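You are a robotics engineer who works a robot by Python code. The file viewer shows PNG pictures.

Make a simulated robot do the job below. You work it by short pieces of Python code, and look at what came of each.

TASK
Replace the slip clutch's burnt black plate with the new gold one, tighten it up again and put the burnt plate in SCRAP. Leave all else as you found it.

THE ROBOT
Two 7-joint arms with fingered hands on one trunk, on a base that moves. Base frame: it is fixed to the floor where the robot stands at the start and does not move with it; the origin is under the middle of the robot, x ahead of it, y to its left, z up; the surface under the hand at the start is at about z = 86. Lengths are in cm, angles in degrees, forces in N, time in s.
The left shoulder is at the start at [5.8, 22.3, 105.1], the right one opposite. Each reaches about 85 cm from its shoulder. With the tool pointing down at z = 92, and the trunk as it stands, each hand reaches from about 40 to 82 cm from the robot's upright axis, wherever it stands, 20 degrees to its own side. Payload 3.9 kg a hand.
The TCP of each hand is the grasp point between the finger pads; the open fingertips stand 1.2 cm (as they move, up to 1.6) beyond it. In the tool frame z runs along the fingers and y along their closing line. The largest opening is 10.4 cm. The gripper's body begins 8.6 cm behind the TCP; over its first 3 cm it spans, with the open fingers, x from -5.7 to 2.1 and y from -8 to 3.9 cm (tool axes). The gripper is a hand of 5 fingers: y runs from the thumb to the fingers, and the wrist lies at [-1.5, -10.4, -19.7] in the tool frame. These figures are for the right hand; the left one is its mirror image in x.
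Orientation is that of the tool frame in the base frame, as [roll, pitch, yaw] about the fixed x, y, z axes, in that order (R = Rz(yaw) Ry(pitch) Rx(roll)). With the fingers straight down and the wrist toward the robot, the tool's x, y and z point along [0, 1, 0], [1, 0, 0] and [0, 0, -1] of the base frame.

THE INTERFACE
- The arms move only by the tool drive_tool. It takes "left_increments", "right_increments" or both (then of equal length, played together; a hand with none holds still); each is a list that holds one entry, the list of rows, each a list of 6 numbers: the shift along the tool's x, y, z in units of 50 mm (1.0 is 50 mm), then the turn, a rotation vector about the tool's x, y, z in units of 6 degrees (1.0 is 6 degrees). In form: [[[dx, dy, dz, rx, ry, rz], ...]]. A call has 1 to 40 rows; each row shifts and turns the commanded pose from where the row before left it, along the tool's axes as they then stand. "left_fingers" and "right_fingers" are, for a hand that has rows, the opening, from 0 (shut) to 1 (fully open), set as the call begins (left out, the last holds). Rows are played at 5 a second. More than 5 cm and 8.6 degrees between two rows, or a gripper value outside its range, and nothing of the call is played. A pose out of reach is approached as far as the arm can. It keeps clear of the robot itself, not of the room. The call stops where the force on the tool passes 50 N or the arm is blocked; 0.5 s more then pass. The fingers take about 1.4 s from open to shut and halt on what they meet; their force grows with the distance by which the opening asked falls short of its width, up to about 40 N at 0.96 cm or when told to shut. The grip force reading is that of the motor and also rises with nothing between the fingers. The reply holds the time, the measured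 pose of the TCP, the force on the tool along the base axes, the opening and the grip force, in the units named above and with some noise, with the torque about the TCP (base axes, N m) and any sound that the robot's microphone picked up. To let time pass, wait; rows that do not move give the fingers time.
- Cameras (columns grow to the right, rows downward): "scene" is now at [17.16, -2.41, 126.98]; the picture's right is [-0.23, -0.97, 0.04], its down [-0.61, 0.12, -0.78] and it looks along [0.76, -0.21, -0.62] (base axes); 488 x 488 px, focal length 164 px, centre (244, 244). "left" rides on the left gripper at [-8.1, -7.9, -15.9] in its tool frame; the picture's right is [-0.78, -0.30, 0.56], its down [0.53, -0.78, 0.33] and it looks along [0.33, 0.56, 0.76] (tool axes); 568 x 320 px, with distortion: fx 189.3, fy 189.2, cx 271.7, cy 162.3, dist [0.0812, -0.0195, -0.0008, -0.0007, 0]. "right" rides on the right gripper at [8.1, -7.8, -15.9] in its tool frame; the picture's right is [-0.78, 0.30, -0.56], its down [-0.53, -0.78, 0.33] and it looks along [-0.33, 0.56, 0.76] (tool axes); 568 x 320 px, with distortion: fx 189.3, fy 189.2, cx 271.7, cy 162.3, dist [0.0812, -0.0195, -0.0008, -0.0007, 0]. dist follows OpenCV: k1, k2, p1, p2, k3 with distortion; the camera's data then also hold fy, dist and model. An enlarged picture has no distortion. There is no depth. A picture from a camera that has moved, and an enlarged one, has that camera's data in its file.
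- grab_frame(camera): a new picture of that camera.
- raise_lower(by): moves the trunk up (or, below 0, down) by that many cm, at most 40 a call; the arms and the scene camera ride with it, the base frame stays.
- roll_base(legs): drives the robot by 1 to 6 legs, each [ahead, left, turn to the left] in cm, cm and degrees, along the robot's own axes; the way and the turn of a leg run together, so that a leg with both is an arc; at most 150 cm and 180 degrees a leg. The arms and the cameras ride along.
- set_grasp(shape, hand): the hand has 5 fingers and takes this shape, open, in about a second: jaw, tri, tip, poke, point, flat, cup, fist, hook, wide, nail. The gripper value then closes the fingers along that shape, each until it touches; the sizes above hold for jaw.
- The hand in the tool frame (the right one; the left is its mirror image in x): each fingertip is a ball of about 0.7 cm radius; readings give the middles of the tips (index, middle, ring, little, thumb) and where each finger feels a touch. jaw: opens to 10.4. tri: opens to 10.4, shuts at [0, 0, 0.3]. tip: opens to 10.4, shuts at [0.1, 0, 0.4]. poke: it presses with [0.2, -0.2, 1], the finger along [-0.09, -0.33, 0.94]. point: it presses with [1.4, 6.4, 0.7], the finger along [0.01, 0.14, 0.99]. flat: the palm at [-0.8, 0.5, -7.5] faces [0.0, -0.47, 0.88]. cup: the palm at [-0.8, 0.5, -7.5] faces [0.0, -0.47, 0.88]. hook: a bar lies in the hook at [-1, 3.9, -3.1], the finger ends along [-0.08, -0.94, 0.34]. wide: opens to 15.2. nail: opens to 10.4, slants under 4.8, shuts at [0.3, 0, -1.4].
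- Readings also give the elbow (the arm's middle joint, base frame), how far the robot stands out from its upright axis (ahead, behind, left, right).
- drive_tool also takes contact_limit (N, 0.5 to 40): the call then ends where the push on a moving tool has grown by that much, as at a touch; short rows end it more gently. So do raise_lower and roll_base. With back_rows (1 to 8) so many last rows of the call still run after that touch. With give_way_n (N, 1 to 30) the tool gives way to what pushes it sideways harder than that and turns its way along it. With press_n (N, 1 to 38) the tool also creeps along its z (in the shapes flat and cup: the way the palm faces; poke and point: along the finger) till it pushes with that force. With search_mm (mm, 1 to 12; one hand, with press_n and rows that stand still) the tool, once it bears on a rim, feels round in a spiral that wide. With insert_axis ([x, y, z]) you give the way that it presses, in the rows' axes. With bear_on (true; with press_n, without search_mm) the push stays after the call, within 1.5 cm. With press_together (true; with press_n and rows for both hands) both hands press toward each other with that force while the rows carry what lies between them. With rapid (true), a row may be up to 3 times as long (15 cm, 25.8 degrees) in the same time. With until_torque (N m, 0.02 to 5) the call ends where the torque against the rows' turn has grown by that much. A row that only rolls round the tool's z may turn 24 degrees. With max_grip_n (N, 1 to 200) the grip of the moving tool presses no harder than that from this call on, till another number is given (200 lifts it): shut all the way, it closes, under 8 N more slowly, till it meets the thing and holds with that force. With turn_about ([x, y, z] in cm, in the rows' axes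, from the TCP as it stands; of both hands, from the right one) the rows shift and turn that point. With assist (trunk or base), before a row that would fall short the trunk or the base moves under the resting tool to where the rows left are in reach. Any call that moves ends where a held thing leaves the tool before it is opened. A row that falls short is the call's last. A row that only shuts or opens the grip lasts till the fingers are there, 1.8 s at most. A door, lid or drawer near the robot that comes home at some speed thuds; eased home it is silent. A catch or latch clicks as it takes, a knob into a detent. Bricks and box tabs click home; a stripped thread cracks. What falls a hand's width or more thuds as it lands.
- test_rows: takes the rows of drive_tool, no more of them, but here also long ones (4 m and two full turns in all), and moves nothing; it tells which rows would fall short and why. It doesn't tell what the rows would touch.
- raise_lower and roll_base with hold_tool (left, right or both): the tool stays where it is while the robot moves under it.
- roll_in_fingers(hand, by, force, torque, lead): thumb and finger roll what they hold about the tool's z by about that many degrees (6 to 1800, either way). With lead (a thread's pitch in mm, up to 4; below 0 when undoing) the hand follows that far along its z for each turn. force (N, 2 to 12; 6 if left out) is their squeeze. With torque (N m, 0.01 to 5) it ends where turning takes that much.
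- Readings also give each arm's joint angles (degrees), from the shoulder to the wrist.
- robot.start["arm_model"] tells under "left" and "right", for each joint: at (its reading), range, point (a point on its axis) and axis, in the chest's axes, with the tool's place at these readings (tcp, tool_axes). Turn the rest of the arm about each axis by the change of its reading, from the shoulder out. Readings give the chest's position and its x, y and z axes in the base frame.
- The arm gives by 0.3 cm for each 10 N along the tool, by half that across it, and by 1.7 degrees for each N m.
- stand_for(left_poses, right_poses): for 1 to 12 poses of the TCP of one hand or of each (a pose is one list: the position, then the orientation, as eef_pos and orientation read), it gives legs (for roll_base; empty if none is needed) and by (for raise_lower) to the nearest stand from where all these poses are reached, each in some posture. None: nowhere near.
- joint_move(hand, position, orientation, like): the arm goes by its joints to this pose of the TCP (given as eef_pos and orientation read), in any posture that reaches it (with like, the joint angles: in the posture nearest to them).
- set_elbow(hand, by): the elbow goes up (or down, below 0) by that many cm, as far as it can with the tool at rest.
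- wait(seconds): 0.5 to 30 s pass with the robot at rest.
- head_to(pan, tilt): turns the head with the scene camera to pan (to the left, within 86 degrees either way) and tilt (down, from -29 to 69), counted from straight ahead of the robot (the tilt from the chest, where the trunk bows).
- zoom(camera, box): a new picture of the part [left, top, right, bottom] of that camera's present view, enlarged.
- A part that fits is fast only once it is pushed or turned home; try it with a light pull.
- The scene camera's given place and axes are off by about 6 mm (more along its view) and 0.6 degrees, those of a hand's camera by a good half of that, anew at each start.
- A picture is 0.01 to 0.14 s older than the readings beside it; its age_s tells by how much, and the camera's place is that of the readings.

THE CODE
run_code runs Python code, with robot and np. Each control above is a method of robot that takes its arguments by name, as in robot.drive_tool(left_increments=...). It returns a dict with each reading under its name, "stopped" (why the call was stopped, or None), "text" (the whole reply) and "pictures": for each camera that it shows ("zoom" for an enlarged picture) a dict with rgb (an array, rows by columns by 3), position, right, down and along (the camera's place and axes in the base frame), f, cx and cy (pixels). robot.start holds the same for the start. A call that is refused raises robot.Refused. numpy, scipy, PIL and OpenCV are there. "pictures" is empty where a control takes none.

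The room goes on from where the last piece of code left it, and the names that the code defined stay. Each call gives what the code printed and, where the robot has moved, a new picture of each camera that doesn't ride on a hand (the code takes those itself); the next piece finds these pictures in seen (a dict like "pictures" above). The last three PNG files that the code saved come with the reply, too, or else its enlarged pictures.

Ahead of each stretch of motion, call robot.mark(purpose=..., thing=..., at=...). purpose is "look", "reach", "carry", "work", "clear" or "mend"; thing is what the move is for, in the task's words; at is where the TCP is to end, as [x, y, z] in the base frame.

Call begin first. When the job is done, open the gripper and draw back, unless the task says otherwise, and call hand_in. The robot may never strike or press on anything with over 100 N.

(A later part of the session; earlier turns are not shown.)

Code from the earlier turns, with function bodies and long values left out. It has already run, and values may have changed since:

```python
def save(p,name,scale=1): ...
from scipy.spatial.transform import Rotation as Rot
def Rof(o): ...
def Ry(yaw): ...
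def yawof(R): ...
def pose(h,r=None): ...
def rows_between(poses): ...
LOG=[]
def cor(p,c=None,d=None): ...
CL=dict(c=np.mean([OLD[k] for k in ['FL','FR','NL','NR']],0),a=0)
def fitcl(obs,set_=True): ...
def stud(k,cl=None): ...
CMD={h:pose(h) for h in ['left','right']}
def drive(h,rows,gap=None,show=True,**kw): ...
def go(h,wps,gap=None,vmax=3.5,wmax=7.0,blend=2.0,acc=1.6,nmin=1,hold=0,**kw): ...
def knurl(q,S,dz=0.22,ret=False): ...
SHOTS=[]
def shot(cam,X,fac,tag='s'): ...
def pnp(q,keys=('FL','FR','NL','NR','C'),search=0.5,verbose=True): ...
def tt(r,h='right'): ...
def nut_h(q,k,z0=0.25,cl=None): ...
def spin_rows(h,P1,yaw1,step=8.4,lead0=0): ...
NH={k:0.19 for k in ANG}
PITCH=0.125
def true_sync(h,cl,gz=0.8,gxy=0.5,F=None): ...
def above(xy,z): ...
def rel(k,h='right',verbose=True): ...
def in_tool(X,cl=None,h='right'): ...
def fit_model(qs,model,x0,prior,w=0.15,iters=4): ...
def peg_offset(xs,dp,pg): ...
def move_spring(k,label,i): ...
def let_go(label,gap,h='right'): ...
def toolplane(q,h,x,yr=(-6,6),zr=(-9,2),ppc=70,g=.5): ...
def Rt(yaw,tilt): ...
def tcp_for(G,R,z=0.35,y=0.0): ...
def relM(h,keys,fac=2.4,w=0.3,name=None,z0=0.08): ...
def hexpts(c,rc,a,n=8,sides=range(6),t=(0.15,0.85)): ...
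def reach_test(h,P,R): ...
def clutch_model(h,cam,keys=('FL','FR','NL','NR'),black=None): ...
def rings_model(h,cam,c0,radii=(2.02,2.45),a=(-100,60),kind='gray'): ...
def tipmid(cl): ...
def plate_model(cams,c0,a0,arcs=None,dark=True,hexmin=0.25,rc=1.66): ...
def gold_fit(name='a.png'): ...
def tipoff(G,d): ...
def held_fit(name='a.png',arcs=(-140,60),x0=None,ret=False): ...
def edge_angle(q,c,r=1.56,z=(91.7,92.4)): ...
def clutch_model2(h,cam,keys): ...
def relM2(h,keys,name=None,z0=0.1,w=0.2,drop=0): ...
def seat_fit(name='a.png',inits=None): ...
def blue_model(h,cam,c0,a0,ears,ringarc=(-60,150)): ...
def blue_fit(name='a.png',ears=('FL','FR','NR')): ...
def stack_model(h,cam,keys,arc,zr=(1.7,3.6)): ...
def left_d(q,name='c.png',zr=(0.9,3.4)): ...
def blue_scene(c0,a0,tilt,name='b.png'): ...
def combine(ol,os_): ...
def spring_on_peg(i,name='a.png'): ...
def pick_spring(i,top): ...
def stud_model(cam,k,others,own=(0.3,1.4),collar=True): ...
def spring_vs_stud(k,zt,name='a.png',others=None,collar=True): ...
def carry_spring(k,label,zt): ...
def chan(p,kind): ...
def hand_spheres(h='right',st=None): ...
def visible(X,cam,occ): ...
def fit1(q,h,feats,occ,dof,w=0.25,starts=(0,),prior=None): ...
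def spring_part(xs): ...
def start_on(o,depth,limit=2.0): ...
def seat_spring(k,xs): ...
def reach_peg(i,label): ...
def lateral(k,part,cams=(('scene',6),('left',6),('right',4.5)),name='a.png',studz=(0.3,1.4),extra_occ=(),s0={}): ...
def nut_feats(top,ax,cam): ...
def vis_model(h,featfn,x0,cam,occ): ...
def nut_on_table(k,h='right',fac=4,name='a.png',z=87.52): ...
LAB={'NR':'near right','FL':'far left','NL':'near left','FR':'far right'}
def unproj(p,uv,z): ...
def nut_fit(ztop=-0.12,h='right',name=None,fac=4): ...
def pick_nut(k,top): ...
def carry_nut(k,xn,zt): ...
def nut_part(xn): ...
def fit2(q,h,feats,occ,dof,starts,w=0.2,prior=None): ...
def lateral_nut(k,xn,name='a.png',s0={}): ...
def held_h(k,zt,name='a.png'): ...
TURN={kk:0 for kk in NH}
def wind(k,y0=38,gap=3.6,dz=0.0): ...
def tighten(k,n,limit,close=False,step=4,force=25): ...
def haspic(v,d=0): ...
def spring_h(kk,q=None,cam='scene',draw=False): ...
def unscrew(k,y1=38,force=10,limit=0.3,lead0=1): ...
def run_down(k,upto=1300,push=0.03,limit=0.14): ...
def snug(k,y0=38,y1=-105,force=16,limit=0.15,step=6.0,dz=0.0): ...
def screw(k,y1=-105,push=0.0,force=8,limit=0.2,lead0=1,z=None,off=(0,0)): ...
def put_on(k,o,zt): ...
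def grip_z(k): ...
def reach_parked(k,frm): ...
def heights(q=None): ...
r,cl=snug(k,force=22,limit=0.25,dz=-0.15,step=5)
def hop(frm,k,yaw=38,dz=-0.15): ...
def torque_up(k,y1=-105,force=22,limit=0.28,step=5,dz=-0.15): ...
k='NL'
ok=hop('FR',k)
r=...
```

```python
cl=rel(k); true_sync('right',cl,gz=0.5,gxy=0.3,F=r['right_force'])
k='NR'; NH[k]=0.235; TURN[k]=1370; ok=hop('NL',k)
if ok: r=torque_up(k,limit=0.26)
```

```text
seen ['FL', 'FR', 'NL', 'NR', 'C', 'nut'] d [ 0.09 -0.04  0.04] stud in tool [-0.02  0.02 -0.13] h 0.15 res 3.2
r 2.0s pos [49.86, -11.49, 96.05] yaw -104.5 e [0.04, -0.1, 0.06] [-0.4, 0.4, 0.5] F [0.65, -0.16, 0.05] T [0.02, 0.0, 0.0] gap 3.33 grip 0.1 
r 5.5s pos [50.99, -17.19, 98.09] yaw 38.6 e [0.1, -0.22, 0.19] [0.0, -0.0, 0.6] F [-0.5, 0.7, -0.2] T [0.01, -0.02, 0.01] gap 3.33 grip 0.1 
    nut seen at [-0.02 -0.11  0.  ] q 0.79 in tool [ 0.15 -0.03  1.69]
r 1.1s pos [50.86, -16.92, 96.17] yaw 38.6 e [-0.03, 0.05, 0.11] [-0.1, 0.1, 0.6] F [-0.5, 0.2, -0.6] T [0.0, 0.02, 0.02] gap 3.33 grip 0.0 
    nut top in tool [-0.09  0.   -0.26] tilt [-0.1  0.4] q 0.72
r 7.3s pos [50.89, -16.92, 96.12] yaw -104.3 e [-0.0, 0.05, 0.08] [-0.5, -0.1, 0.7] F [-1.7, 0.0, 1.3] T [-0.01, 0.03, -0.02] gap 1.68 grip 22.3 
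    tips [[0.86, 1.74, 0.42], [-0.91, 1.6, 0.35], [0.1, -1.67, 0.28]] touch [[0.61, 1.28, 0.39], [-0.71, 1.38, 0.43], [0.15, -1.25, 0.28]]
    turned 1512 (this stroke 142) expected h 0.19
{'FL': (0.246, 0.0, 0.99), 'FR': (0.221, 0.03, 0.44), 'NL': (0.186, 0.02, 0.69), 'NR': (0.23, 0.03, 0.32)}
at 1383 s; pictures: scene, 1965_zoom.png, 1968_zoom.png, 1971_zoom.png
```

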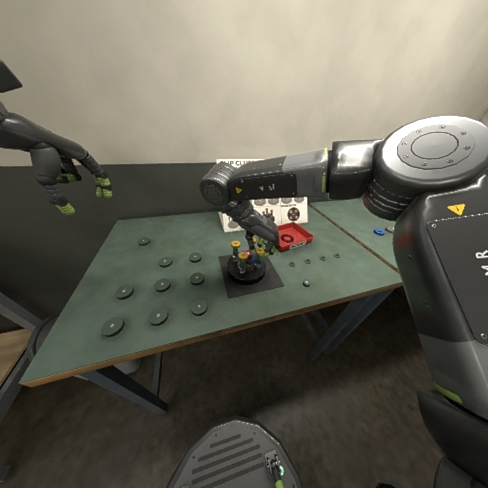

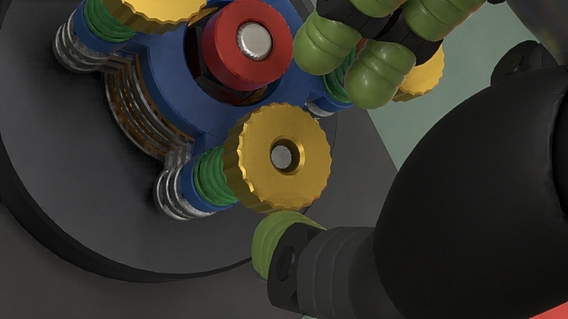

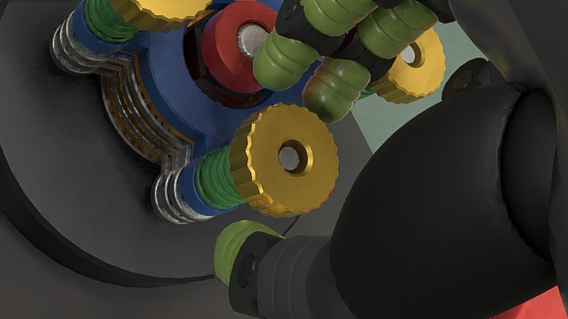

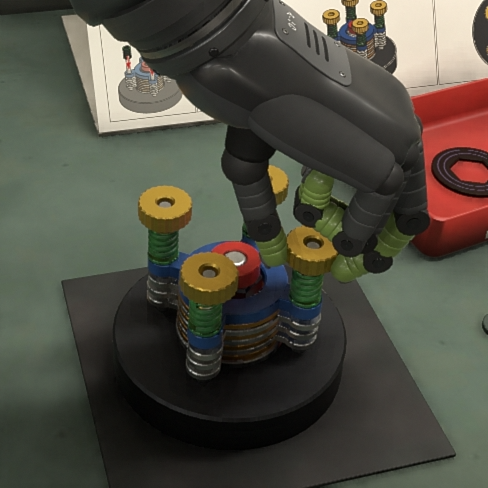

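```python
cl=rel(k); true_sync('right',cl,gz=0.5,gxy=0.3,F=r['right_force'])
if wind(k,dz=-0.15): r=torque_up(k,limit=0.28)
```

```text
seen ['FL', 'FR', 'NL', 'NR', 'C', 'nut'] d [ 0.04 -0.06  0.09] stud in tool [ 0.07  0.1  -0.08] h 0.23 res 3.2
  wound: stud in tool [ 0.03 -0.05 -0.02] h 0.22 scene (0.6375, 0.27, 0.1) F [0.4, -0.1, -0.5]
r 7.0s pos [51.06, -16.97, 95.98] yaw -104.1 e [0.17, 0.0, -0.01] [-0.5, 0.0, 0.9] F [2.8, -1.1, -0.3] T [-0.01, -0.03, 0.12] gap 2.02 grip 21.9 
    tips [[0.79, 1.64, 0.32], [-1.03, 1.68, 0.34], [-0.28, -1.76, 0.23]] touch [[0.75, 1.2, 0.28], [-0.64, 1.29, 0.42], [-0.1, -1.28, 0.17]]
    turned 1654 (this stroke 142) expected h 0.14
{'FL': (0.242, 0.01, 0.99), 'FR': (0.21, 0.03, 0.44), 'NL': (0.189, 0.02, 0.68), 'NR': (0.157, 0.0, 0.35)}
at 1395 s; pictures: scene, 1977_zoom.png, 1979_zoom.png, 1982_zoom.png
```

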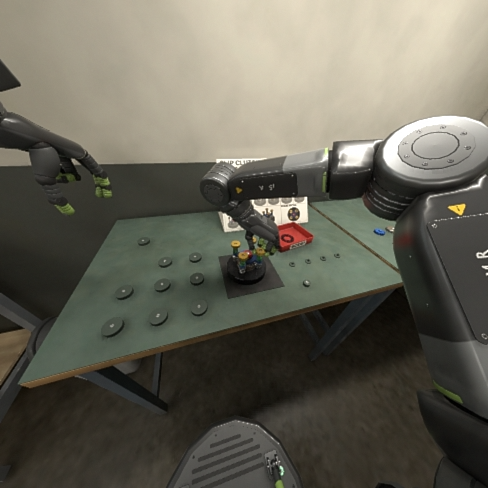

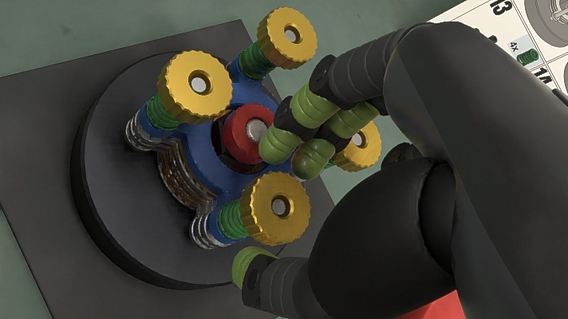

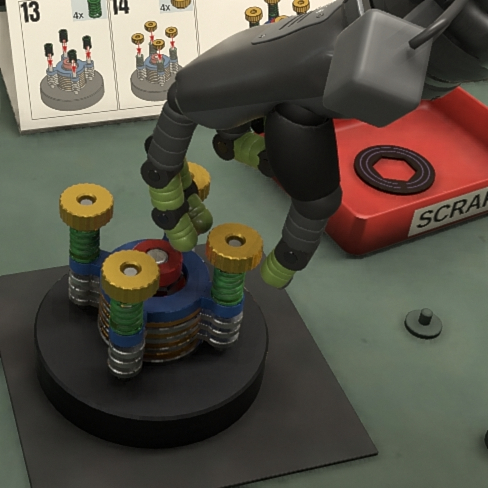

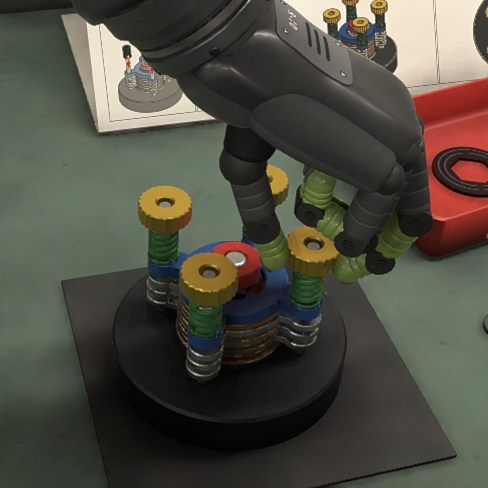

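```python
cl=rel(k); true_sync('right',cl,gz=0.5,gxy=0.3,F=r['right_force'])
k='FL'; NH[k]=0.21; ok=hop('NR',k)
if ok:
    r=torque_up(k,limit=0.28)
    if not r['stopped'] and r['right_torque'][2]<0.2:
        cl=rel(k); true_sync('right',cl,gz=0.5,gxy=0.3,F=r['right_force'])
        if wind(k,dz=-0.15): r=torque_up(k,limit=0.28)
```

```text
seen ['FR', 'NL', 'NR', 'C', 'nut'] d [ 0.12 -0.03  0.01] stud in tool [-0.04  0.04 -0.14] h 0.14 res 1.0
r 2.4s pos [51.0, -17.12, 96.15] yaw -104.1 e [0.11, -0.16, 0.17] [-0.6, -0.0, 0.9] F [0.44, -0.26, -0.66] T [0.03, -0.01, 0.03] gap 3.64 grip 0.2 
r 4.9s pos [55.29, -10.45, 98.01] yaw 38.7 e [-0.12, -0.1, 0.11] [-0.5, 0.1, 0.7] F [1.2, -0.1, 0.3] T [-0.02, 0.03, 0.0] gap 3.64 grip 0.1 
    nut seen at [-0.03 -0.05 -0.  ] q 0.78 in tool [-0.01  0.11  1.64]
r 1.9s pos [55.44, -10.37, 96.21] yaw 38.7 e [0.03, -0.02, 0.17] [-0.5, 0.1, 0.7] F [0.0, 0.1, 0.5] T [0.03, 0.01, -0.03] gap 3.64 grip 0.1 
    nut top in tool [-0.07 -0.03 -0.23] tilt [0.5 0.6] q 0.80
r 8.3s pos [55.54, -10.34, 96.05] yaw -103.9 e [0.13, 0.01, 0.04] [-0.5, 0.1, 1.1] F [2.4, -2.4, 0.3] T [0.0, 0.03, 0.28] gap 1.95 grip 22.1 
    tips [[0.91, 1.52, 0.29], [-0.86, 1.59, 0.36], [0.02, -1.89, 0.22]] touch [[0.6, 1.21, 0.32], [-0.72, 1.25, 0.44], [0.03, -1.29, 0.23]]
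    turned 1568 (this stroke 142) expected h 0.16
{'FL': (0.253, 0.05, 0.3), 'FR': (0.219, 0.03, 0.45), 'NL': (0.199, 0.03, 0.73), 'NR': (0.173, 0.02, 0.99)}
at 1412 s; pictures: scene, 1989_zoom.png, 1992_zoom.png, 1995_zoom.png
```

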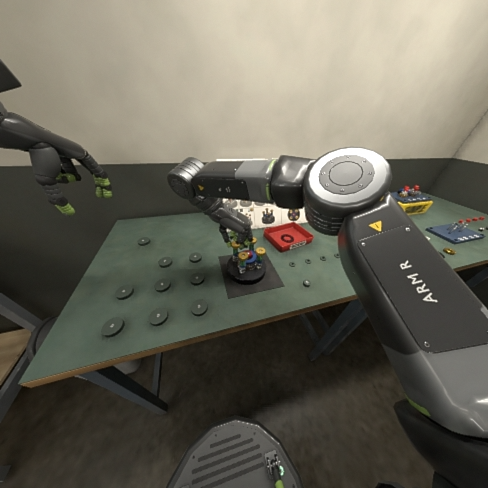

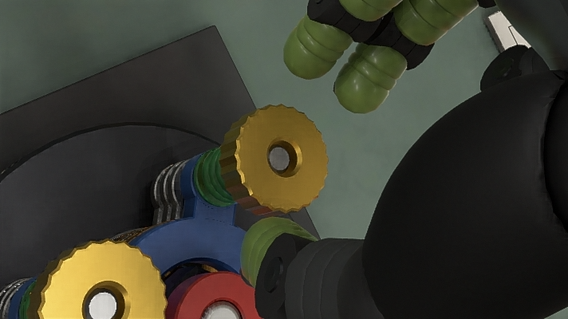

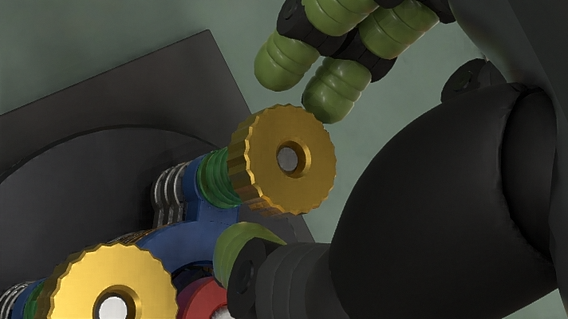

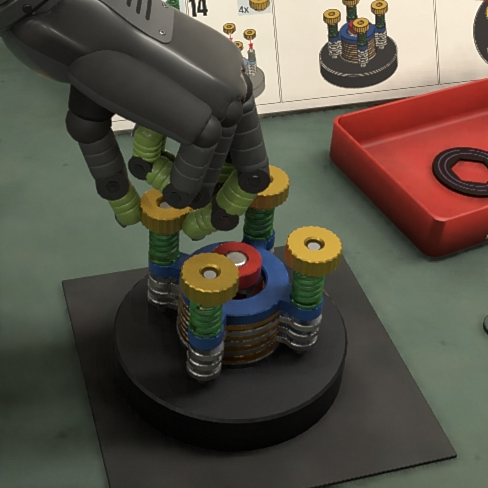

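```python
cl=rel(k); true_sync('right',cl,gz=0.5,gxy=0.3,F=r['right_force'])
CMD['right']=(CMD['right'][0],Rot.from_rotvec(np.radians([-0.2,0,0.9])).as_matrix()@CMD['right'][1])
k='FR'; NH[k]=0.17; ok=hop('FL',k)
if ok: r=torque_up(k,limit=0.35,force=24)
```

```text
seen ['FL', 'FR', 'nut'] d [ 0.05 -0.03  0.04] stud in tool [-0.07  0.06 -0.1 ] h 0.18 res 1.2
r 2.1s pos [55.5, -10.34, 96.03] yaw -104.4 e [0.09, -0.02, 0.02] [-0.2, 0.3, -0.3] F [0.77, -0.57, 0.22] T [0.0, 0.02, 0.0] gap 3.58 grip 0.0 
r 5.6s pos [56.54, -15.89, 97.94] yaw 37.9 e [0.08, 0.03, 0.04] [-0.0, 0.2, -0.1] F [-0.6, 0.0, 0.3] T [-0.02, -0.01, -0.01] gap 3.64 grip 0.0 
    nut seen at [ 0.07 -0.07 -0.  ] q 0.80 in tool [-0.07 -0.06  1.61]
r 1.2s pos [56.45, -16.07, 96.12] yaw 37.9 e [-0.01, -0.15, 0.12] [0.0, 0.1, -0.1] F [0.1, 0.5, 0.0] T [-0.01, -0.03, -0.01] gap 3.64 grip 0.1 
    nut top in tool [-0.08  0.03 -0.26] tilt [-0.4 -0.3] q 0.76
r 4.4s pos [56.49, -15.92, 95.92] yaw -5.8 e [0.03, -0.0, -0.05] [-0.1, -0.2, 99.2] F [-0.4, 0.4, -0.1] T [0.01, -0.04, 0.33] gap 1.68 grip 24.0 STOP: stopped in row 12 (right hand): the torque grew by the amount asked; the commanded pose is now the measured one
    tips [[1.0, 1.54, 0.32], [-0.93, 1.59, 0.45], [-0.33, -1.64, 0.24]] touch [[0.67, 1.32, 0.46], [-0.73, 1.19, 0.36], [-0.27, -1.3, 0.24]]
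    turned 1611 (this stroke 44) expected h 0.16
{'FL': (0.196, 0.0, 0.95), 'FR': (0.171, 0.01, 0.37), 'NL': (0.195, 0.02, 0.65), 'NR': (0.146, 0.01, 0.94)}
at 1426 s; pictures: scene, 2002_zoom.png, 2005_zoom.png, 2008_zoom.png
```

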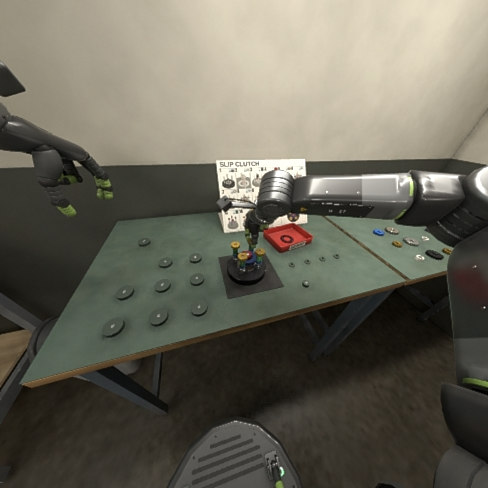

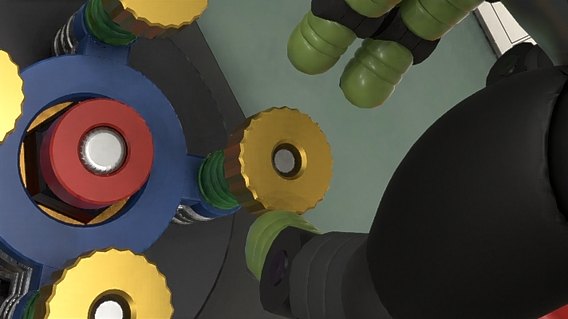

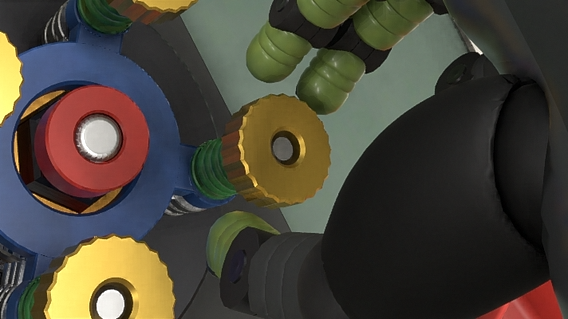

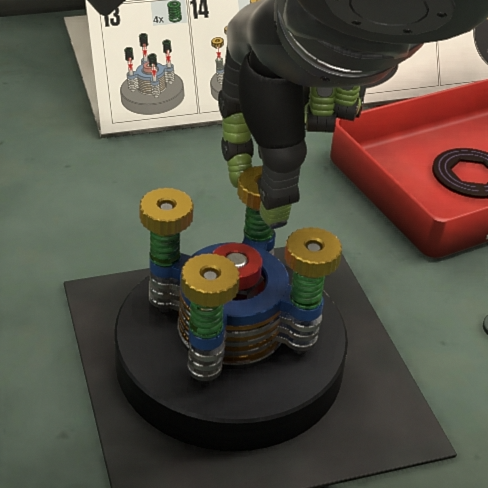

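```python
rs=[q for q in SHOTS if q['cam']=='right' and q['st']['clock']>1415]
for q in rs: print(q['st']['clock'],knurl(q,stud(k)+[0.05,-0.08,0],dz=0.22))
cl=rel(k); q=shot('right',stud(k),5); print('now',knurl(q,stud(k,cl),dz=0.17))
print(LOG[-1]['text'])
c2=pnp(shot('right',CL['c'],2.6))
```

```text
1420.2 (3.6, 0.77, 168)
1421.4 (3.6, 0.77, 169)
    seen ['FL', 'FR', 'NL', 'NR', 'nut'] d [0.06 0.01 0.03] stud in tool [ 0.02  0.03 -0.22] h 0.16 res 0.5
now (7.0, 0.76, 155)
clock: 1425.8
left_eef_pos: [54.0, 20.16, 112.91]
left_orientation: [-179.9, -0.1, 69.8]
left_force: [-0.4, -0.3, 0.1]
left_torque: [0.03, 0.02, 0.0]
left_finger_gap: 6.88
left_grasp_force: 0.1
left_shape: tri
left_fingertips: [[-0.9, 4.0, 0.41], [0.86, 4.03, 0.38], [2.51, -0.71, -5.48], [3.53, -0.74, -6.11], [-0.03, -4.09, 0.34]]
left_joint angles: [124.1, 44.9, -74.3, 89.5, -89.0, 89.9, -152.7]
left_elbow: [27.63, 44.03, 116.27]
right_eef_pos: [56.49, -15.92, 95.92]
right_orientation: [179.8, -0.1, 84.2]
right_force: [-0.4, 0.4, -0.1]
right_torque: [0.01, -0.04, 0.33]
right_finger_gap: 1.68
right_grasp_force: 24.0
right_shape: tri
right_fingertips: [[1.0, 1.54, 0.32], [-0.93, 1.59, 0.45], [-2.52, -0.43, -6.5], [-3.69, -0.57, -7.08], [-0.33, -1.64, 0.24]]
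right_touch: [[0.67, 1.32, 0.46], [-0.73, 1.19, 0.36], -, -, [-0.27, -1.3, 0.24]]
right_joint angles: [131.1, 39.0, -112.7, 104.8, -102.9, 69.3, -105.6]
right_elbow: [28.94, -41.66, 118.67]
right joints allow a turn about the tool's z of: [130.0, -40.0]
trunk travel left (down, up): [-17.8, 21.3]
robot x, y, heading: [-0.24, 0.15, 0.0]
stands out: [61.9, 42.2, 51.5, 48.9]
chest position: [1.97, 0.01, 106.08]
chest axes: [[0.9865, -0.0002, -0.164], [0.0002, 1.0, -0.0002], [0.164, 0.0002, 0.9865]]
head pan, tilt: [-13.7, 28.9]
stopped in row 12 (right hand): the torque grew by the amount asked; the commanded pose is now the measured one
pnp right ['FL', 'FR', 'NL', 'NR'] d [0.06 0.01 0.03] a 10.73 res 0.3
at 1426 s; pictures: 2011_zoom.png, 2013_zoom.png, 2015_zoom.png
```

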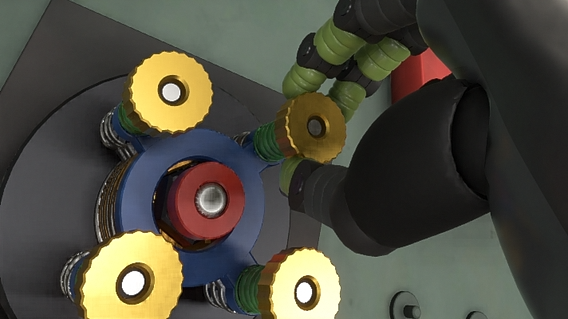

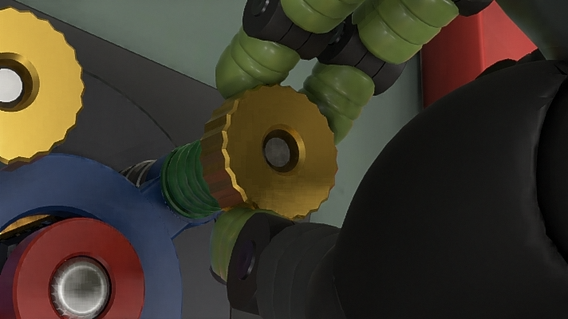

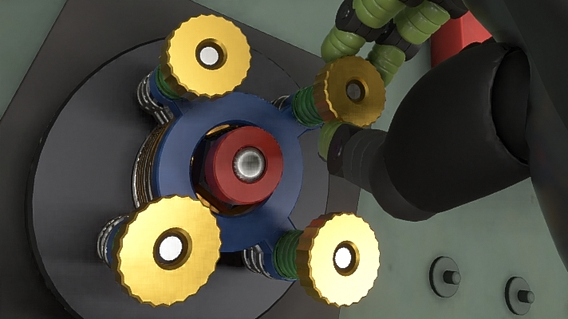

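```python
def nudge(k,n,limit,step=2.5):
    r=drive('right',[[0,0,0,0,0,step/6]]*n,until_torque=limit); tt(r)
    cl=rel(k); print('    knurl',knurl(shot('right',stud(k),5),stud(k,cl),dz=NH[k])); return r,cl
r,cl=nudge(k,3,0.10)
```

```text
r 0.9s pos [56.4, -16.33, 95.94] yaw -13.5 e [-0.09, -0.41, 0.02] [-0.2, 0.1, -0.2] F [-2.3, -4.9, -0.6] T [-0.01, -0.04, 0.37] gap 1.6 grip 24.2 
    tips [[0.71, 1.67, 0.4], [-1.02, 1.24, 0.28], [-0.14, -1.76, 0.3]] touch [[0.63, 1.25, 0.37], [-0.73, 0.75, 0.29], [0.13, -1.34, 0.23]]
    seen ['FL', 'FR', 'NL', 'NR', 'nut'] d [ 0.01 -0.04  0.04] stud in tool [ 0.38 -0.02 -0.21] h 0.16 res 1.0
    knurl (6.9, 0.78, 131)
at 1427 s; pictures: scene, 2018_zoom.png, 2020_zoom.png
```

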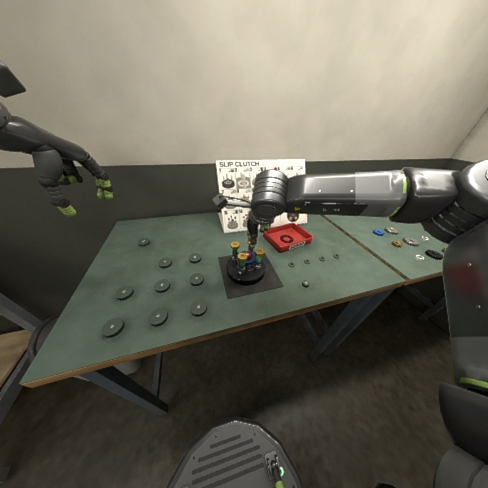

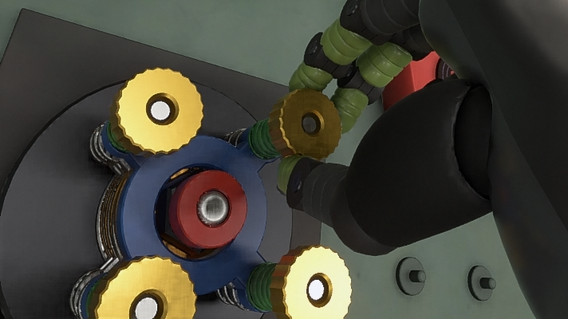

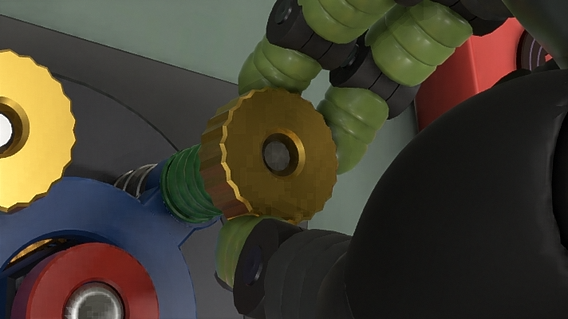

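```python
def kn(k,cl=None): 
    return knurl(shot('right',stud(k),5),stud(k,cl)+([0.05,-0.07,0] if cl is None else 0),dz=NH[k]+.04)
true_sync('right',cl,gz=0.5,gxy=0.5,F=r['right_force'])
k='NL'; NH[k]=0.16; ok=hop('FR',k,yaw=25)
if ok:
    print('knurl',kn(k)); r=torque_up(k,limit=0.36,force=26); cl=rel(k); print('knurl',kn(k,cl))
```

```text
r 2.6s pos [56.39, -16.3, 95.91] yaw -13.9 e [-0.08, -0.26, -0.01] [-0.3, 0.3, -0.6] F [-0.26, -1.22, -0.01] T [0.0, 0.0, 0.02] gap 3.5 grip 0.1 
r 2.5s pos [49.97, -11.43, 98.06] yaw 23.9 e [0.13, -0.03, 0.16] [0.2, 0.1, -1.1] F [-0.1, -0.7, 0.1] T [0.02, 0.0, 0.01] gap 3.5 grip 0.0 
    nut seen at [ 0.09 -0.14  0.  ] q 0.65 in tool [-0.09 -0.08  1.74]
r 1.1s pos [49.95, -11.34, 96.32] yaw 24.1 e [0.11, 0.06, 0.33] [0.3, -0.5, -0.9] F [-0.9, -2.2, 6.9] T [0.08, -0.26, -0.09] gap 3.5 grip 0.0 
    nut top in tool [ 0.01 -0.2  -0.16] tilt [-0.7 -1.3] q 0.70
knurl (4.6, 0.7, 90)
r 4.9s pos [49.84, -11.75, 96.11] yaw -63.9 e [0.0, -0.35, 0.15] [-0.5, -0.4, 41.1] F [-2.7, -8.4, -1.0] T [-0.05, 0.0, -0.1] gap 0.03 grip 26.3 STOP: stopped in row 20 (right hand): the held thing left the tool; the commanded pose is now the measured one
    tips [[0.94, 0.31, 0.33], [-0.98, -0.58, -0.4], [0.16, 0.97, -0.53]] touch [[0.93, 0.1, 0.14]]
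    turned 1659 (this stroke 89) expected h 0.13
{'FL': (0.305, 0.01, 0.19), 'FR': (0.162, 0.01, 0.35), 'NL': (0.369, 0.21, 0.27), 'NR': (0.161, 0.05, 0.31)}
    seen ['FR'] d [0.23 0.15 0.05] stud in tool [ 0.43 -0.34 -0.05] h None res 0.0
knurl (0.0, 0.0, 0)
at 1438 s; pictures: scene, 2033_zoom.png, 2035_zoom.png, 2037_zoom.png
```

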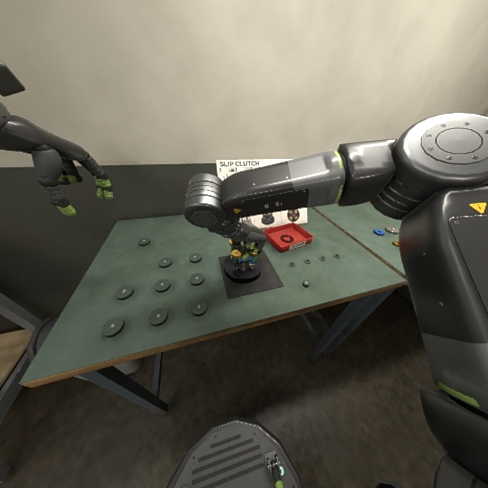

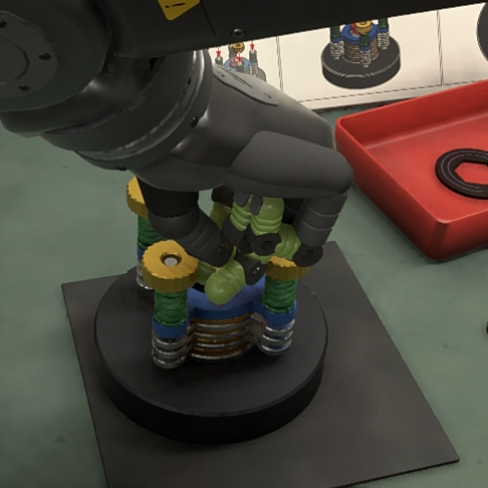

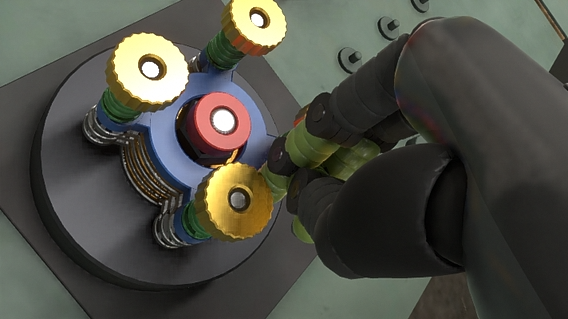

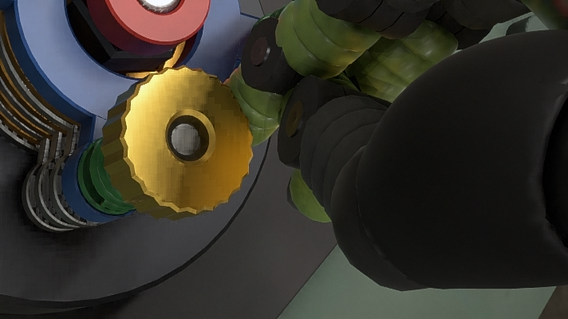

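```python
print(LOG[-1]['text'])
def nut_find(q,h,c0,rng=0.2,occ=None,zsig=0.02):
    cam=cor(q)['position']; up=np.array([0,0,1.]); best=None; occ=hand_spheres() if occ is None else occ
    for dx,dy in ((0,0),(rng,0),(-rng,0),(0,rng),(0,-rng)):
        model=vis_model(h,lambda x:nut_feats(c0+x,up,cam),[dx,dy,0],cam,occ)
        if not model([0,0,0]): continue
        x,qq=fit_model({h:q},model,[dx,dy,0.0],lambda x:np.r_[x[2]/zsig],w=0.25)
        if best is None or qq>best[1]: best=(c0+x,qq)
    return best
qr=shot('right',CL['c'],2.6); p=cor(qr); save(qr,'a.png',2)
qs=shot('scene',CL['c']-[0,0,1],6); save(qs,'b.png',2)
for nm,uv in (('FL',(151,68)),('FR',(258,19)),('NL',(239,200))): print(nm,unproj(p,uv,96.2).round(2))
print('C',unproj(p,(225,121),93.95).round(2))
```

```text
clock: 1437.8
left_eef_pos: [53.98, 20.02, 112.88]
left_orientation: [-179.8, -0.1, 69.9]
left_force: [-0.3, 0.5, -0.2]
left_torque: [-0.04, -0.02, 0.03]
left_finger_gap: 6.88
left_grasp_force: 0.1
left_shape: tri
left_fingertips: [[-0.9, 4.0, 0.41], [0.86, 4.03, 0.38], [2.51, -0.71, -5.48], [3.7, -0.8, -6.16], [-0.03, -4.09, 0.34]]
left_joint angles: [124.1, 44.8, -74.3, 89.4, -89.0, 90.0, -152.8]
left_elbow: [27.87, 44.16, 116.09]
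right_eef_pos: [49.84, -11.75, 96.11]
right_orientation: [179.5, -0.3, 26.1]
right_force: [-2.7, -8.4, -1.0]
right_torque: [-0.05, 0.0, -0.1]
right_finger_gap: 0.03
right_grasp_force: 26.3
right_shape: tri
right_fingertips: [[0.94, 0.31, 0.33], [-0.98, -0.58, -0.4], [-2.54, -0.39, -6.65], [-3.72, -0.56, -7.09], [0.16, 0.97, -0.53]]
right_touch: [[0.93, 0.1, 0.14], -, -, -, -]
right_joint angles: [134.4, 17.0, -114.2, 99.4, -84.4, 101.1, -44.3]
right_elbow: [31.94, -30.21, 123.16]
right joints allow a turn about the tool's z of: [240.0, -110.0]
trunk travel left (down, up): [-17.9, 21.2]
robot x, y, heading: [-0.24, 0.14, 0.0]
stands out: [61.2, 42.2, 51.5, 36.9]
chest position: [2.0, -0.07, 105.93]
chest axes: [[0.9863, -0.0001, -0.165], [0.0001, 1.0, 0.0], [0.165, 0.0, 0.9863]]
head pan, tilt: [-13.7, 28.9]
stopped in row 20 (right hand): the held thing left the tool; the commanded pose is now the measured one
FL [ 58.56 -11.    96.2 ]
FR [ 58.69 -17.1   96.2 ]
NL [ 52.68 -10.79  96.2 ]
C [ 55.76 -13.97  93.95]
at 1438 s; pictures: a.png, b.png
```

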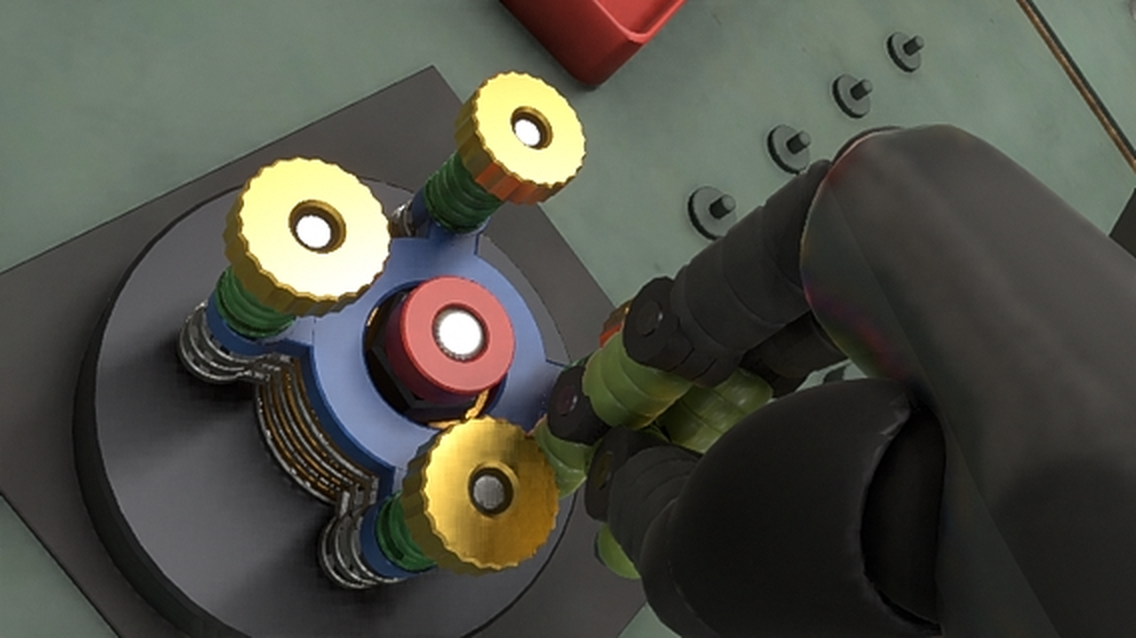

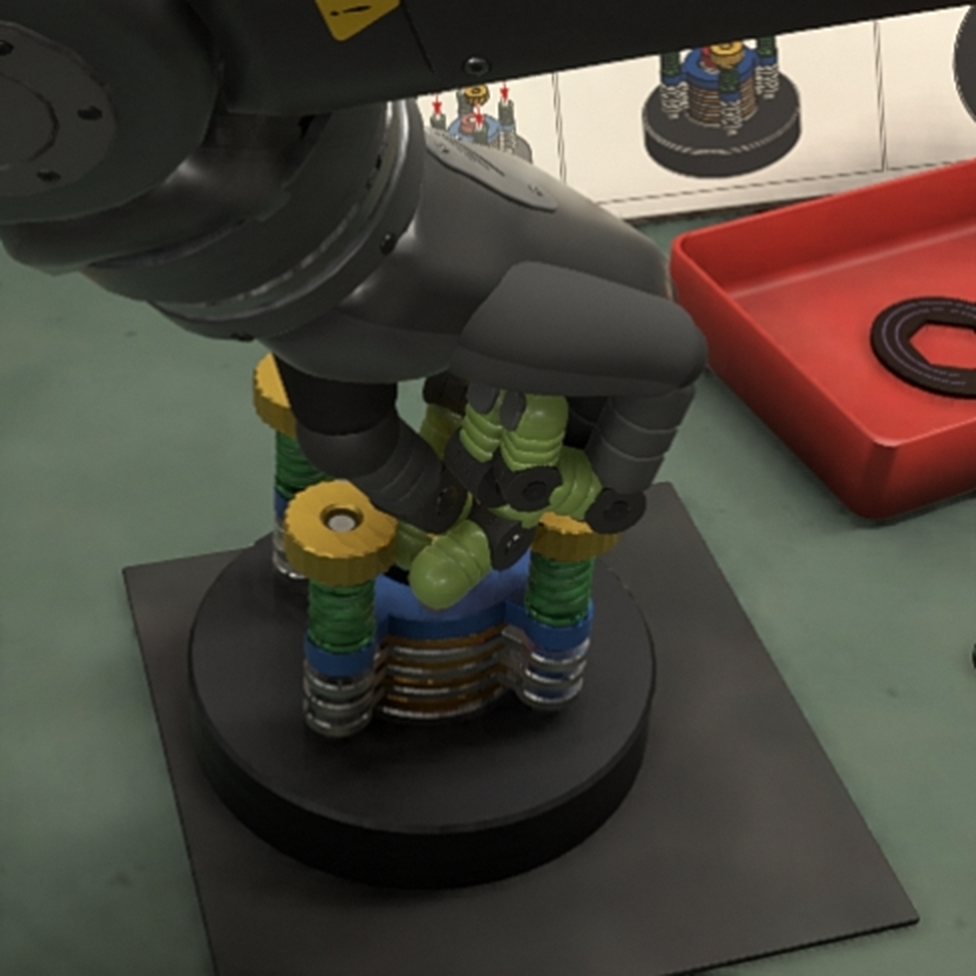

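```python
o1={nm:unproj(p,uv,96.16) for nm,uv in (('FL',(157,115.5)),('FR',(263.7,66)),('NL',(244.5,247)))}; o1['C']=unproj(p,(230,166),93.95)
c1=fitcl([o1],False)
CLP=dict(CL); CL.update(c1)
c2=pnp(qr); 
t=nut_find(qs,'scene',stud('NL')+[0,0,.17]); print(t, stud('NL'), stud('NL',c2))
print(in_tool(stud('NL',c2)),in_tool(stud('NR',c2)))
print('from original',np.linalg.norm(c2['c'][:2]-[52.2,-14.19]),c2['a']-2.5)
```

```text
clutch [ 53.962 -12.807  96.11 ] -2.05 maxres 0.044
pnp right ['FL', 'FR', 'NL', 'C'] d [-0.01  0.03  0.1 ] a -2.02 res 0.9
(array([51.287, -9.794, 96.281]), np.float64(0.7676056338028169)) [51.232 -9.874 96.11 ] [51.219 -9.846 96.205]
[ 2.076 -1.103 -0.094] [-0.595  3.896 -0.064]
from original 2.2495179939654313 -4.519805457579838
at 1438 s; pictures: none, as the robot has not moved
```

```python
CL.update(c=np.array([53.97,-12.77,96.11]),a=-2.02)
k='NL'; NH[k]=0.15; S=stud(k)
robot.mark(purpose='mend',thing='near left nut',at=[S[0],S[1],96.0])
C,Rc=CMD['right']
r=drive('right',rows_between([(C,Rc),(C+[-.1,-.3,.25],Rc),(C+[-.15,-.4,1.0],Rc),(C+[-.1,-.3,1.9],Rc),(C+[0,-.1,2.5],Rc)]),max_grip_n=8); tt(r)
r=go('right',[(above((S[:2]+CMD['right'][0][:2])/2,98.8),Ry(-54)),(above(S,97.9),Ry(-45))],gap=3.25,vmax=.9,wmax=7,blend=1,acc=.5); tt(r)
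def fit_clutch(h='scene',fac=6,set_=False):
    q=shot(h,CL['c']-[0,0,1],fac); o={}
    for kk in ('FL','FR','NL','NR'):
        t=nut_find(q,h,stud(kk)+[0,0,.19])
        if t and t[1]>0.55: o[kk]=t[0]
    print({a:b[:2].round(2).tolist() for a,b in o.items()})
    return fitcl([o],set_) if len(o)>=2 else None
cs=fit_clutch(); c2=pnp(shot('right',CL['c'],2.6))
t=nut_find(shot('right',S,4.2),'right',S+[0,0,.2]); print(t,in_tool(t[0]))
```

```text
r 1.4s pos [49.88, -11.63, 98.35] yaw -63.5 e [0.04, 0.22, -0.26] [0.2, 0.3, 0.4] F [-0.4, -0.1, 0.1] T [0.0, -0.03, 0.02] gap 0.03 grip 8.2 
    tips [[0.98, 0.21, 0.41], [-1.02, -0.52, -0.2], [0.14, 0.91, -0.27]] touch []
r 1.4s pos [51.37, -9.59, 97.67] yaw -44.6 e [0.13, 0.25, -0.23] [0.5, 0.1, 0.4] F [0.8, -0.4, 0.0] T [-0.03, 0.0, -0.01] gap 3.2 grip 0.0 
    tips [[0.89, 2.36, 0.42], [-0.94, 2.29, 0.47], [0.03, -2.57, 0.26]] touch []
{'NL': [51.27, -9.79], 'NR': [51.09, -15.45]}
clutch [ 54.009 -12.711  96.11 ] -1.82 maxres 0.003
pnp right ['FL', 'NL', 'NR'] d [ 0.17 -0.06 -0.04] a -1.81 res 0.5
(array([51.391, -9.854, 96.306]), np.float64(0.6130653266331658)) [-0.18   0.209  1.362]
at 1441 s; pictures: scene, 2046_zoom.png, 2048_zoom.png, 2050_zoom.png
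```

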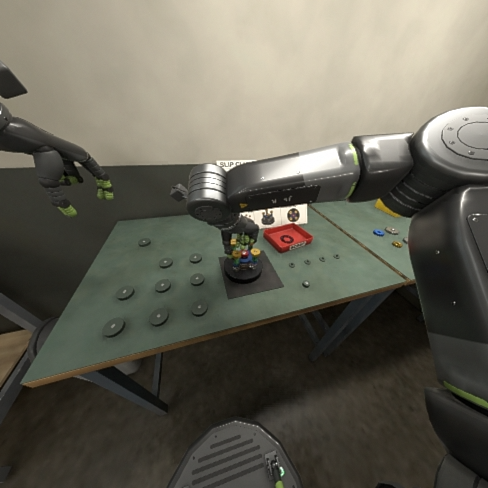

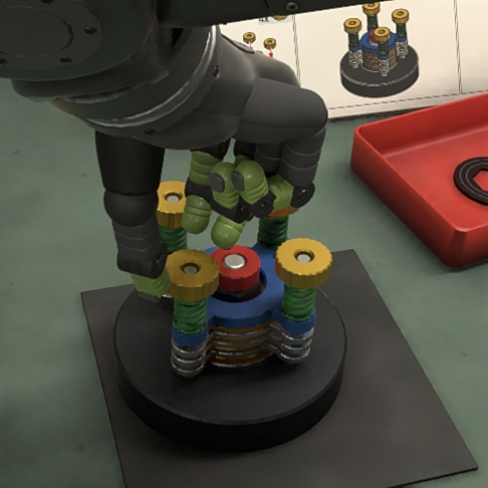

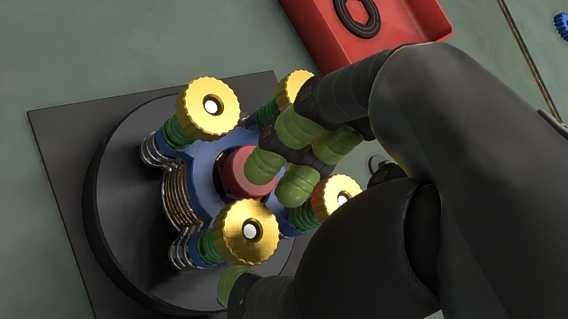

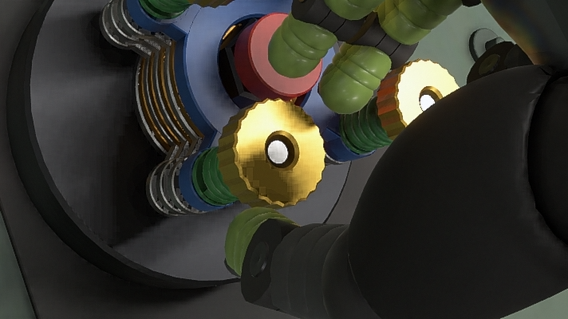

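```python
CL.update(c=np.array([54.01,-12.73,96.11]),a=-1.82)
TGT=np.array([-0.03,0.0,-0.26])
def settle_on(k,X):
    """from just above: bring the nut top seen at X to its place in the hand"""
    P,R=pose('right'); C,Rc=CMD['right']; dl=R@(in_tool(X)-TGT)
    r=go('right',[(C+dl*[1,1,.35],Rc),(C+dl,Rc)],vmax=.7,acc=.5,blend=.3,contact_limit=4)
    x=nut_fit(TGT[2]); return r,x
def grip_and_turn(k,x,n,limit,force=24,step=4):
    P,R=pose('right'); C,Rc=CMD['right']; dl=R@np.clip((x[:3]-TGT)*[.8,.8,.5],-.25,.25)
    rows=rows_between([(C,Rc),(C+dl,Rc)])+[[0.]*6]*2+[[0,0,0,0,0,step/6]]*n
    r=drive('right',rows,gap=0,max_grip_n=force,until_torque=limit); tt(r); look_grip(k); return r
def look_grip(k):
    x=nut_fit(TGT[2]); P,R=pose('right'); top=P+R@x[:3]; print('    knurl',knurl(SHOTS[-1],top,dz=0.0)); return x
r,x=settle_on(k,t[0])
if not r['stopped']:
    P,R=pose('right'); print('    knurl',knurl(SHOTS[-1],P+R@x[:3],dz=0.0))
    robot.mark(purpose='work',thing='near left nut',at=[*stud(k)[:2],96.0])
    r=grip_and_turn(k,x,7,0.28)
```

```text
r 1.2s pos [51.27, -9.68, 96.17] yaw -44.7 e [-0.01, 0.4, -0.11] [0.4, 0.1, 0.3] F [-0.5, 0.2, 0.7] T [-0.03, 0.03, -0.01] gap 3.2 grip 0.0 
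    nut top in tool [-0.07  0.1  -0.26] tilt [1.3 1.2] q 0.64
    knurl (10.0, 0.73, 110)
r 3.9s pos [51.39, -9.73, 96.13] yaw -72.1 e [0.08, 0.43, -0.15] [0.2, -0.4, 0.9] F [3.4, 2.0, 0.8] T [0.0, -0.06, 0.25] gap 1.74 grip 24.0 
    tips [[0.84, 1.59, 0.46], [-0.78, 1.84, 0.41], [-0.32, -1.72, 0.31]] touch [[0.56, 1.19, 0.38], [-0.68, 1.39, 0.4], [-0.15, -1.16, 0.23]]
    nut top in tool [-0.1   0.05 -0.27] tilt [-0.2 -0.5] q 0.71
    knurl (9.7, 0.7, 163)
at 1446 s; pictures: scene, 2054_zoom.png, 2057_zoom.png
```

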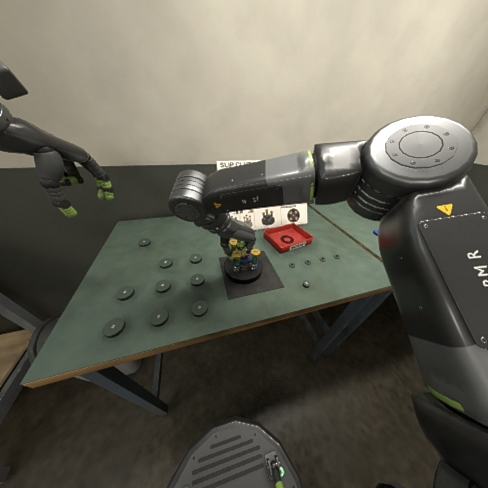

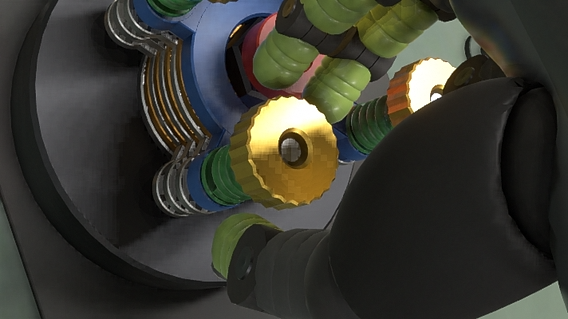

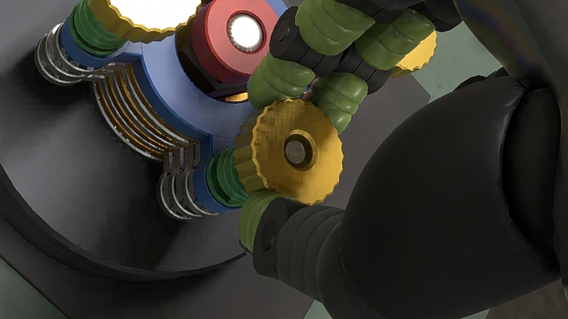

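```python
def nudge(k,n,limit,step=3):
    r=drive('right',[[0,0,0,0,0,step/6]]*n,until_torque=limit); tt(r); x=look_grip(k); return r,x
r,x=nudge(k,3,0.11)
```

```text
r 1.2s pos [51.37, -9.76, 96.12] yaw -77.7 e [0.06, 0.4, -0.16] [0.1, -0.3, 4.3] F [0.2, -0.4, -0.9] T [0.0, 0.01, 0.34] gap 1.78 grip 23.8 STOP: stopped in row 3 (right hand): the torque grew by the amount asked; the commanded pose is now the measured one
    tips [[0.93, 1.63, 0.28], [-0.91, 1.7, 0.54], [-0.23, -1.71, 0.31]] touch [[0.69, 1.37, 0.28], [-0.8, 1.33, 0.3], [-0.03, -1.25, 0.22]]
    nut top in tool [-0.07  0.06 -0.25] tilt [ 0.2 -0.2] q 0.75
    knurl (9.7, 0.7, 169)
at 1447 s; pictures: scene, 2061_zoom.png
```

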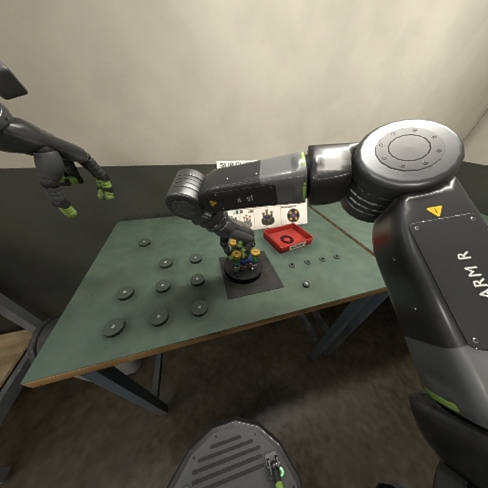

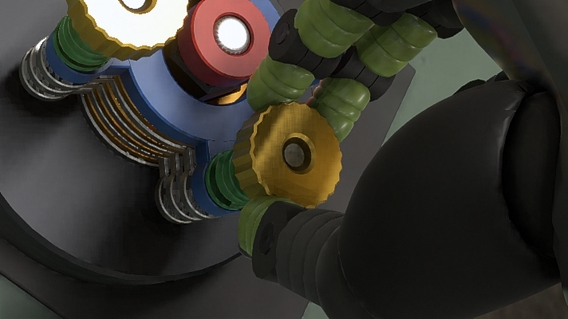

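```python
def hop2(frm,k,yaw):
    P,R=pose('right'); x=nut_fit(TGT[2]); d=(P+R@x[:3]-stud(frm))*[1,1,0]+[0,0,.05]
    true_sync('right',dict(c=CL['c']+d),gz=.5,gxy=.5)
    r=let_go(LAB[frm]+' nut',3.25)
    S=stud(k); P,R_0=CMD['right']; y0=yawof(R_0)
    robot.mark(purpose='reach',thing=LAB[k]+' nut',at=[S[0],S[1],96.0])
    wps=[(above(P,99.2),Ry(y0+(yaw-y0)*.04)),(above(S,99.2),Ry(yaw-(yaw-y0)*.03)),(above(S,97.9),Ry(yaw))]
    r=go('right',wps,blend=1.2,vmax=1.6,wmax=8,acc=.6)
    if r['stopped']: return None
    t=nut_find(shot('right',S,4.2),'right',S+[0,0,NH[k]+.05]); print('    nut',t,in_tool(t[0]).round(2))
    if t[1]<0.5 or np.abs(in_tool(t[0])[:2]).max()>0.6: return None
    r,x=settle_on(k,t[0])
    if r['stopped'] or np.abs(x[:2]).max()>0.3: return None
    P,R=pose('right'); print('    knurl',knurl(SHOTS[-1],P+R@x[:3],dz=0.0))
    robot.mark(purpose='work',thing=LAB[k]+' nut',at=[S[0],S[1],96.0]); return x
k='NR'; NH[k]=0.14; x=hop2('NL',k,37)
if x is not None: r=grip_and_turn(k,x,22,0.25)
```

```text
nut top in tool [-0.07  0.05 -0.26] tilt [-0.  -0.4] q 0.75
r 1.6s pos [51.36, -9.72, 96.14] yaw -78.4 e [0.01, 0.03, 0.05] [-0.0, 0.1, -0.7] F [0.43, -0.01, -0.1] T [-0.02, 0.01, -0.03] gap 3.3 grip 0.1 
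r 4.8s pos [51.09, -15.45, 97.92] yaw 36.3 e [0.0, 0.02, 0.02] [0.2, -0.1, -0.7] F [0.2, -0.3, -1.0] T [-0.01, 0.0, 0.0] gap 3.3 grip 0.1 
    nut (array([ 51.11 , -15.56 ,  96.301]), np.float64(0.786096256684492)) [-0.1  -0.05  1.62]
r 1.4s pos [50.96, -15.59, 96.08] yaw 36.3 e [-0.13, -0.03, 0.06] [0.2, -0.1, -0.7] F [0.1, 0.1, -0.7] T [0.01, -0.02, -0.01] gap 3.3 grip 0.1 
    nut top in tool [-0.05  0.05 -0.26] tilt [-0.4 -0. ] q 0.77
    knurl (6.6, 0.76, 169)
r 6.5s pos [50.99, -15.59, 96.06] yaw -11.4 e [-0.14, -0.04, 0.04] [0.3, -0.1, 39.6] F [-1.5, -0.1, -0.1] T [0.0, 0.01, 0.18] gap 1.78 grip 24.2 STOP: stopped in row 16 (right hand): the torque grew by the amount asked; the commanded pose is now the measured one
    tips [[0.86, 1.63, 0.21], [-0.86, 1.57, 0.41], [-0.02, -1.8, 0.3]] touch [[0.67, 1.23, 0.32], [-0.71, 1.18, 0.44], [-0.01, -1.34, 0.33]]
    nut top in tool [ 0.01  0.02 -0.25] tilt [0.4 0.7] q 0.74
    knurl (6.2, 0.75, 166)
at 1461 s; pictures: scene, 2068_zoom.png, 2071_zoom.png, 2074_zoom.png
```

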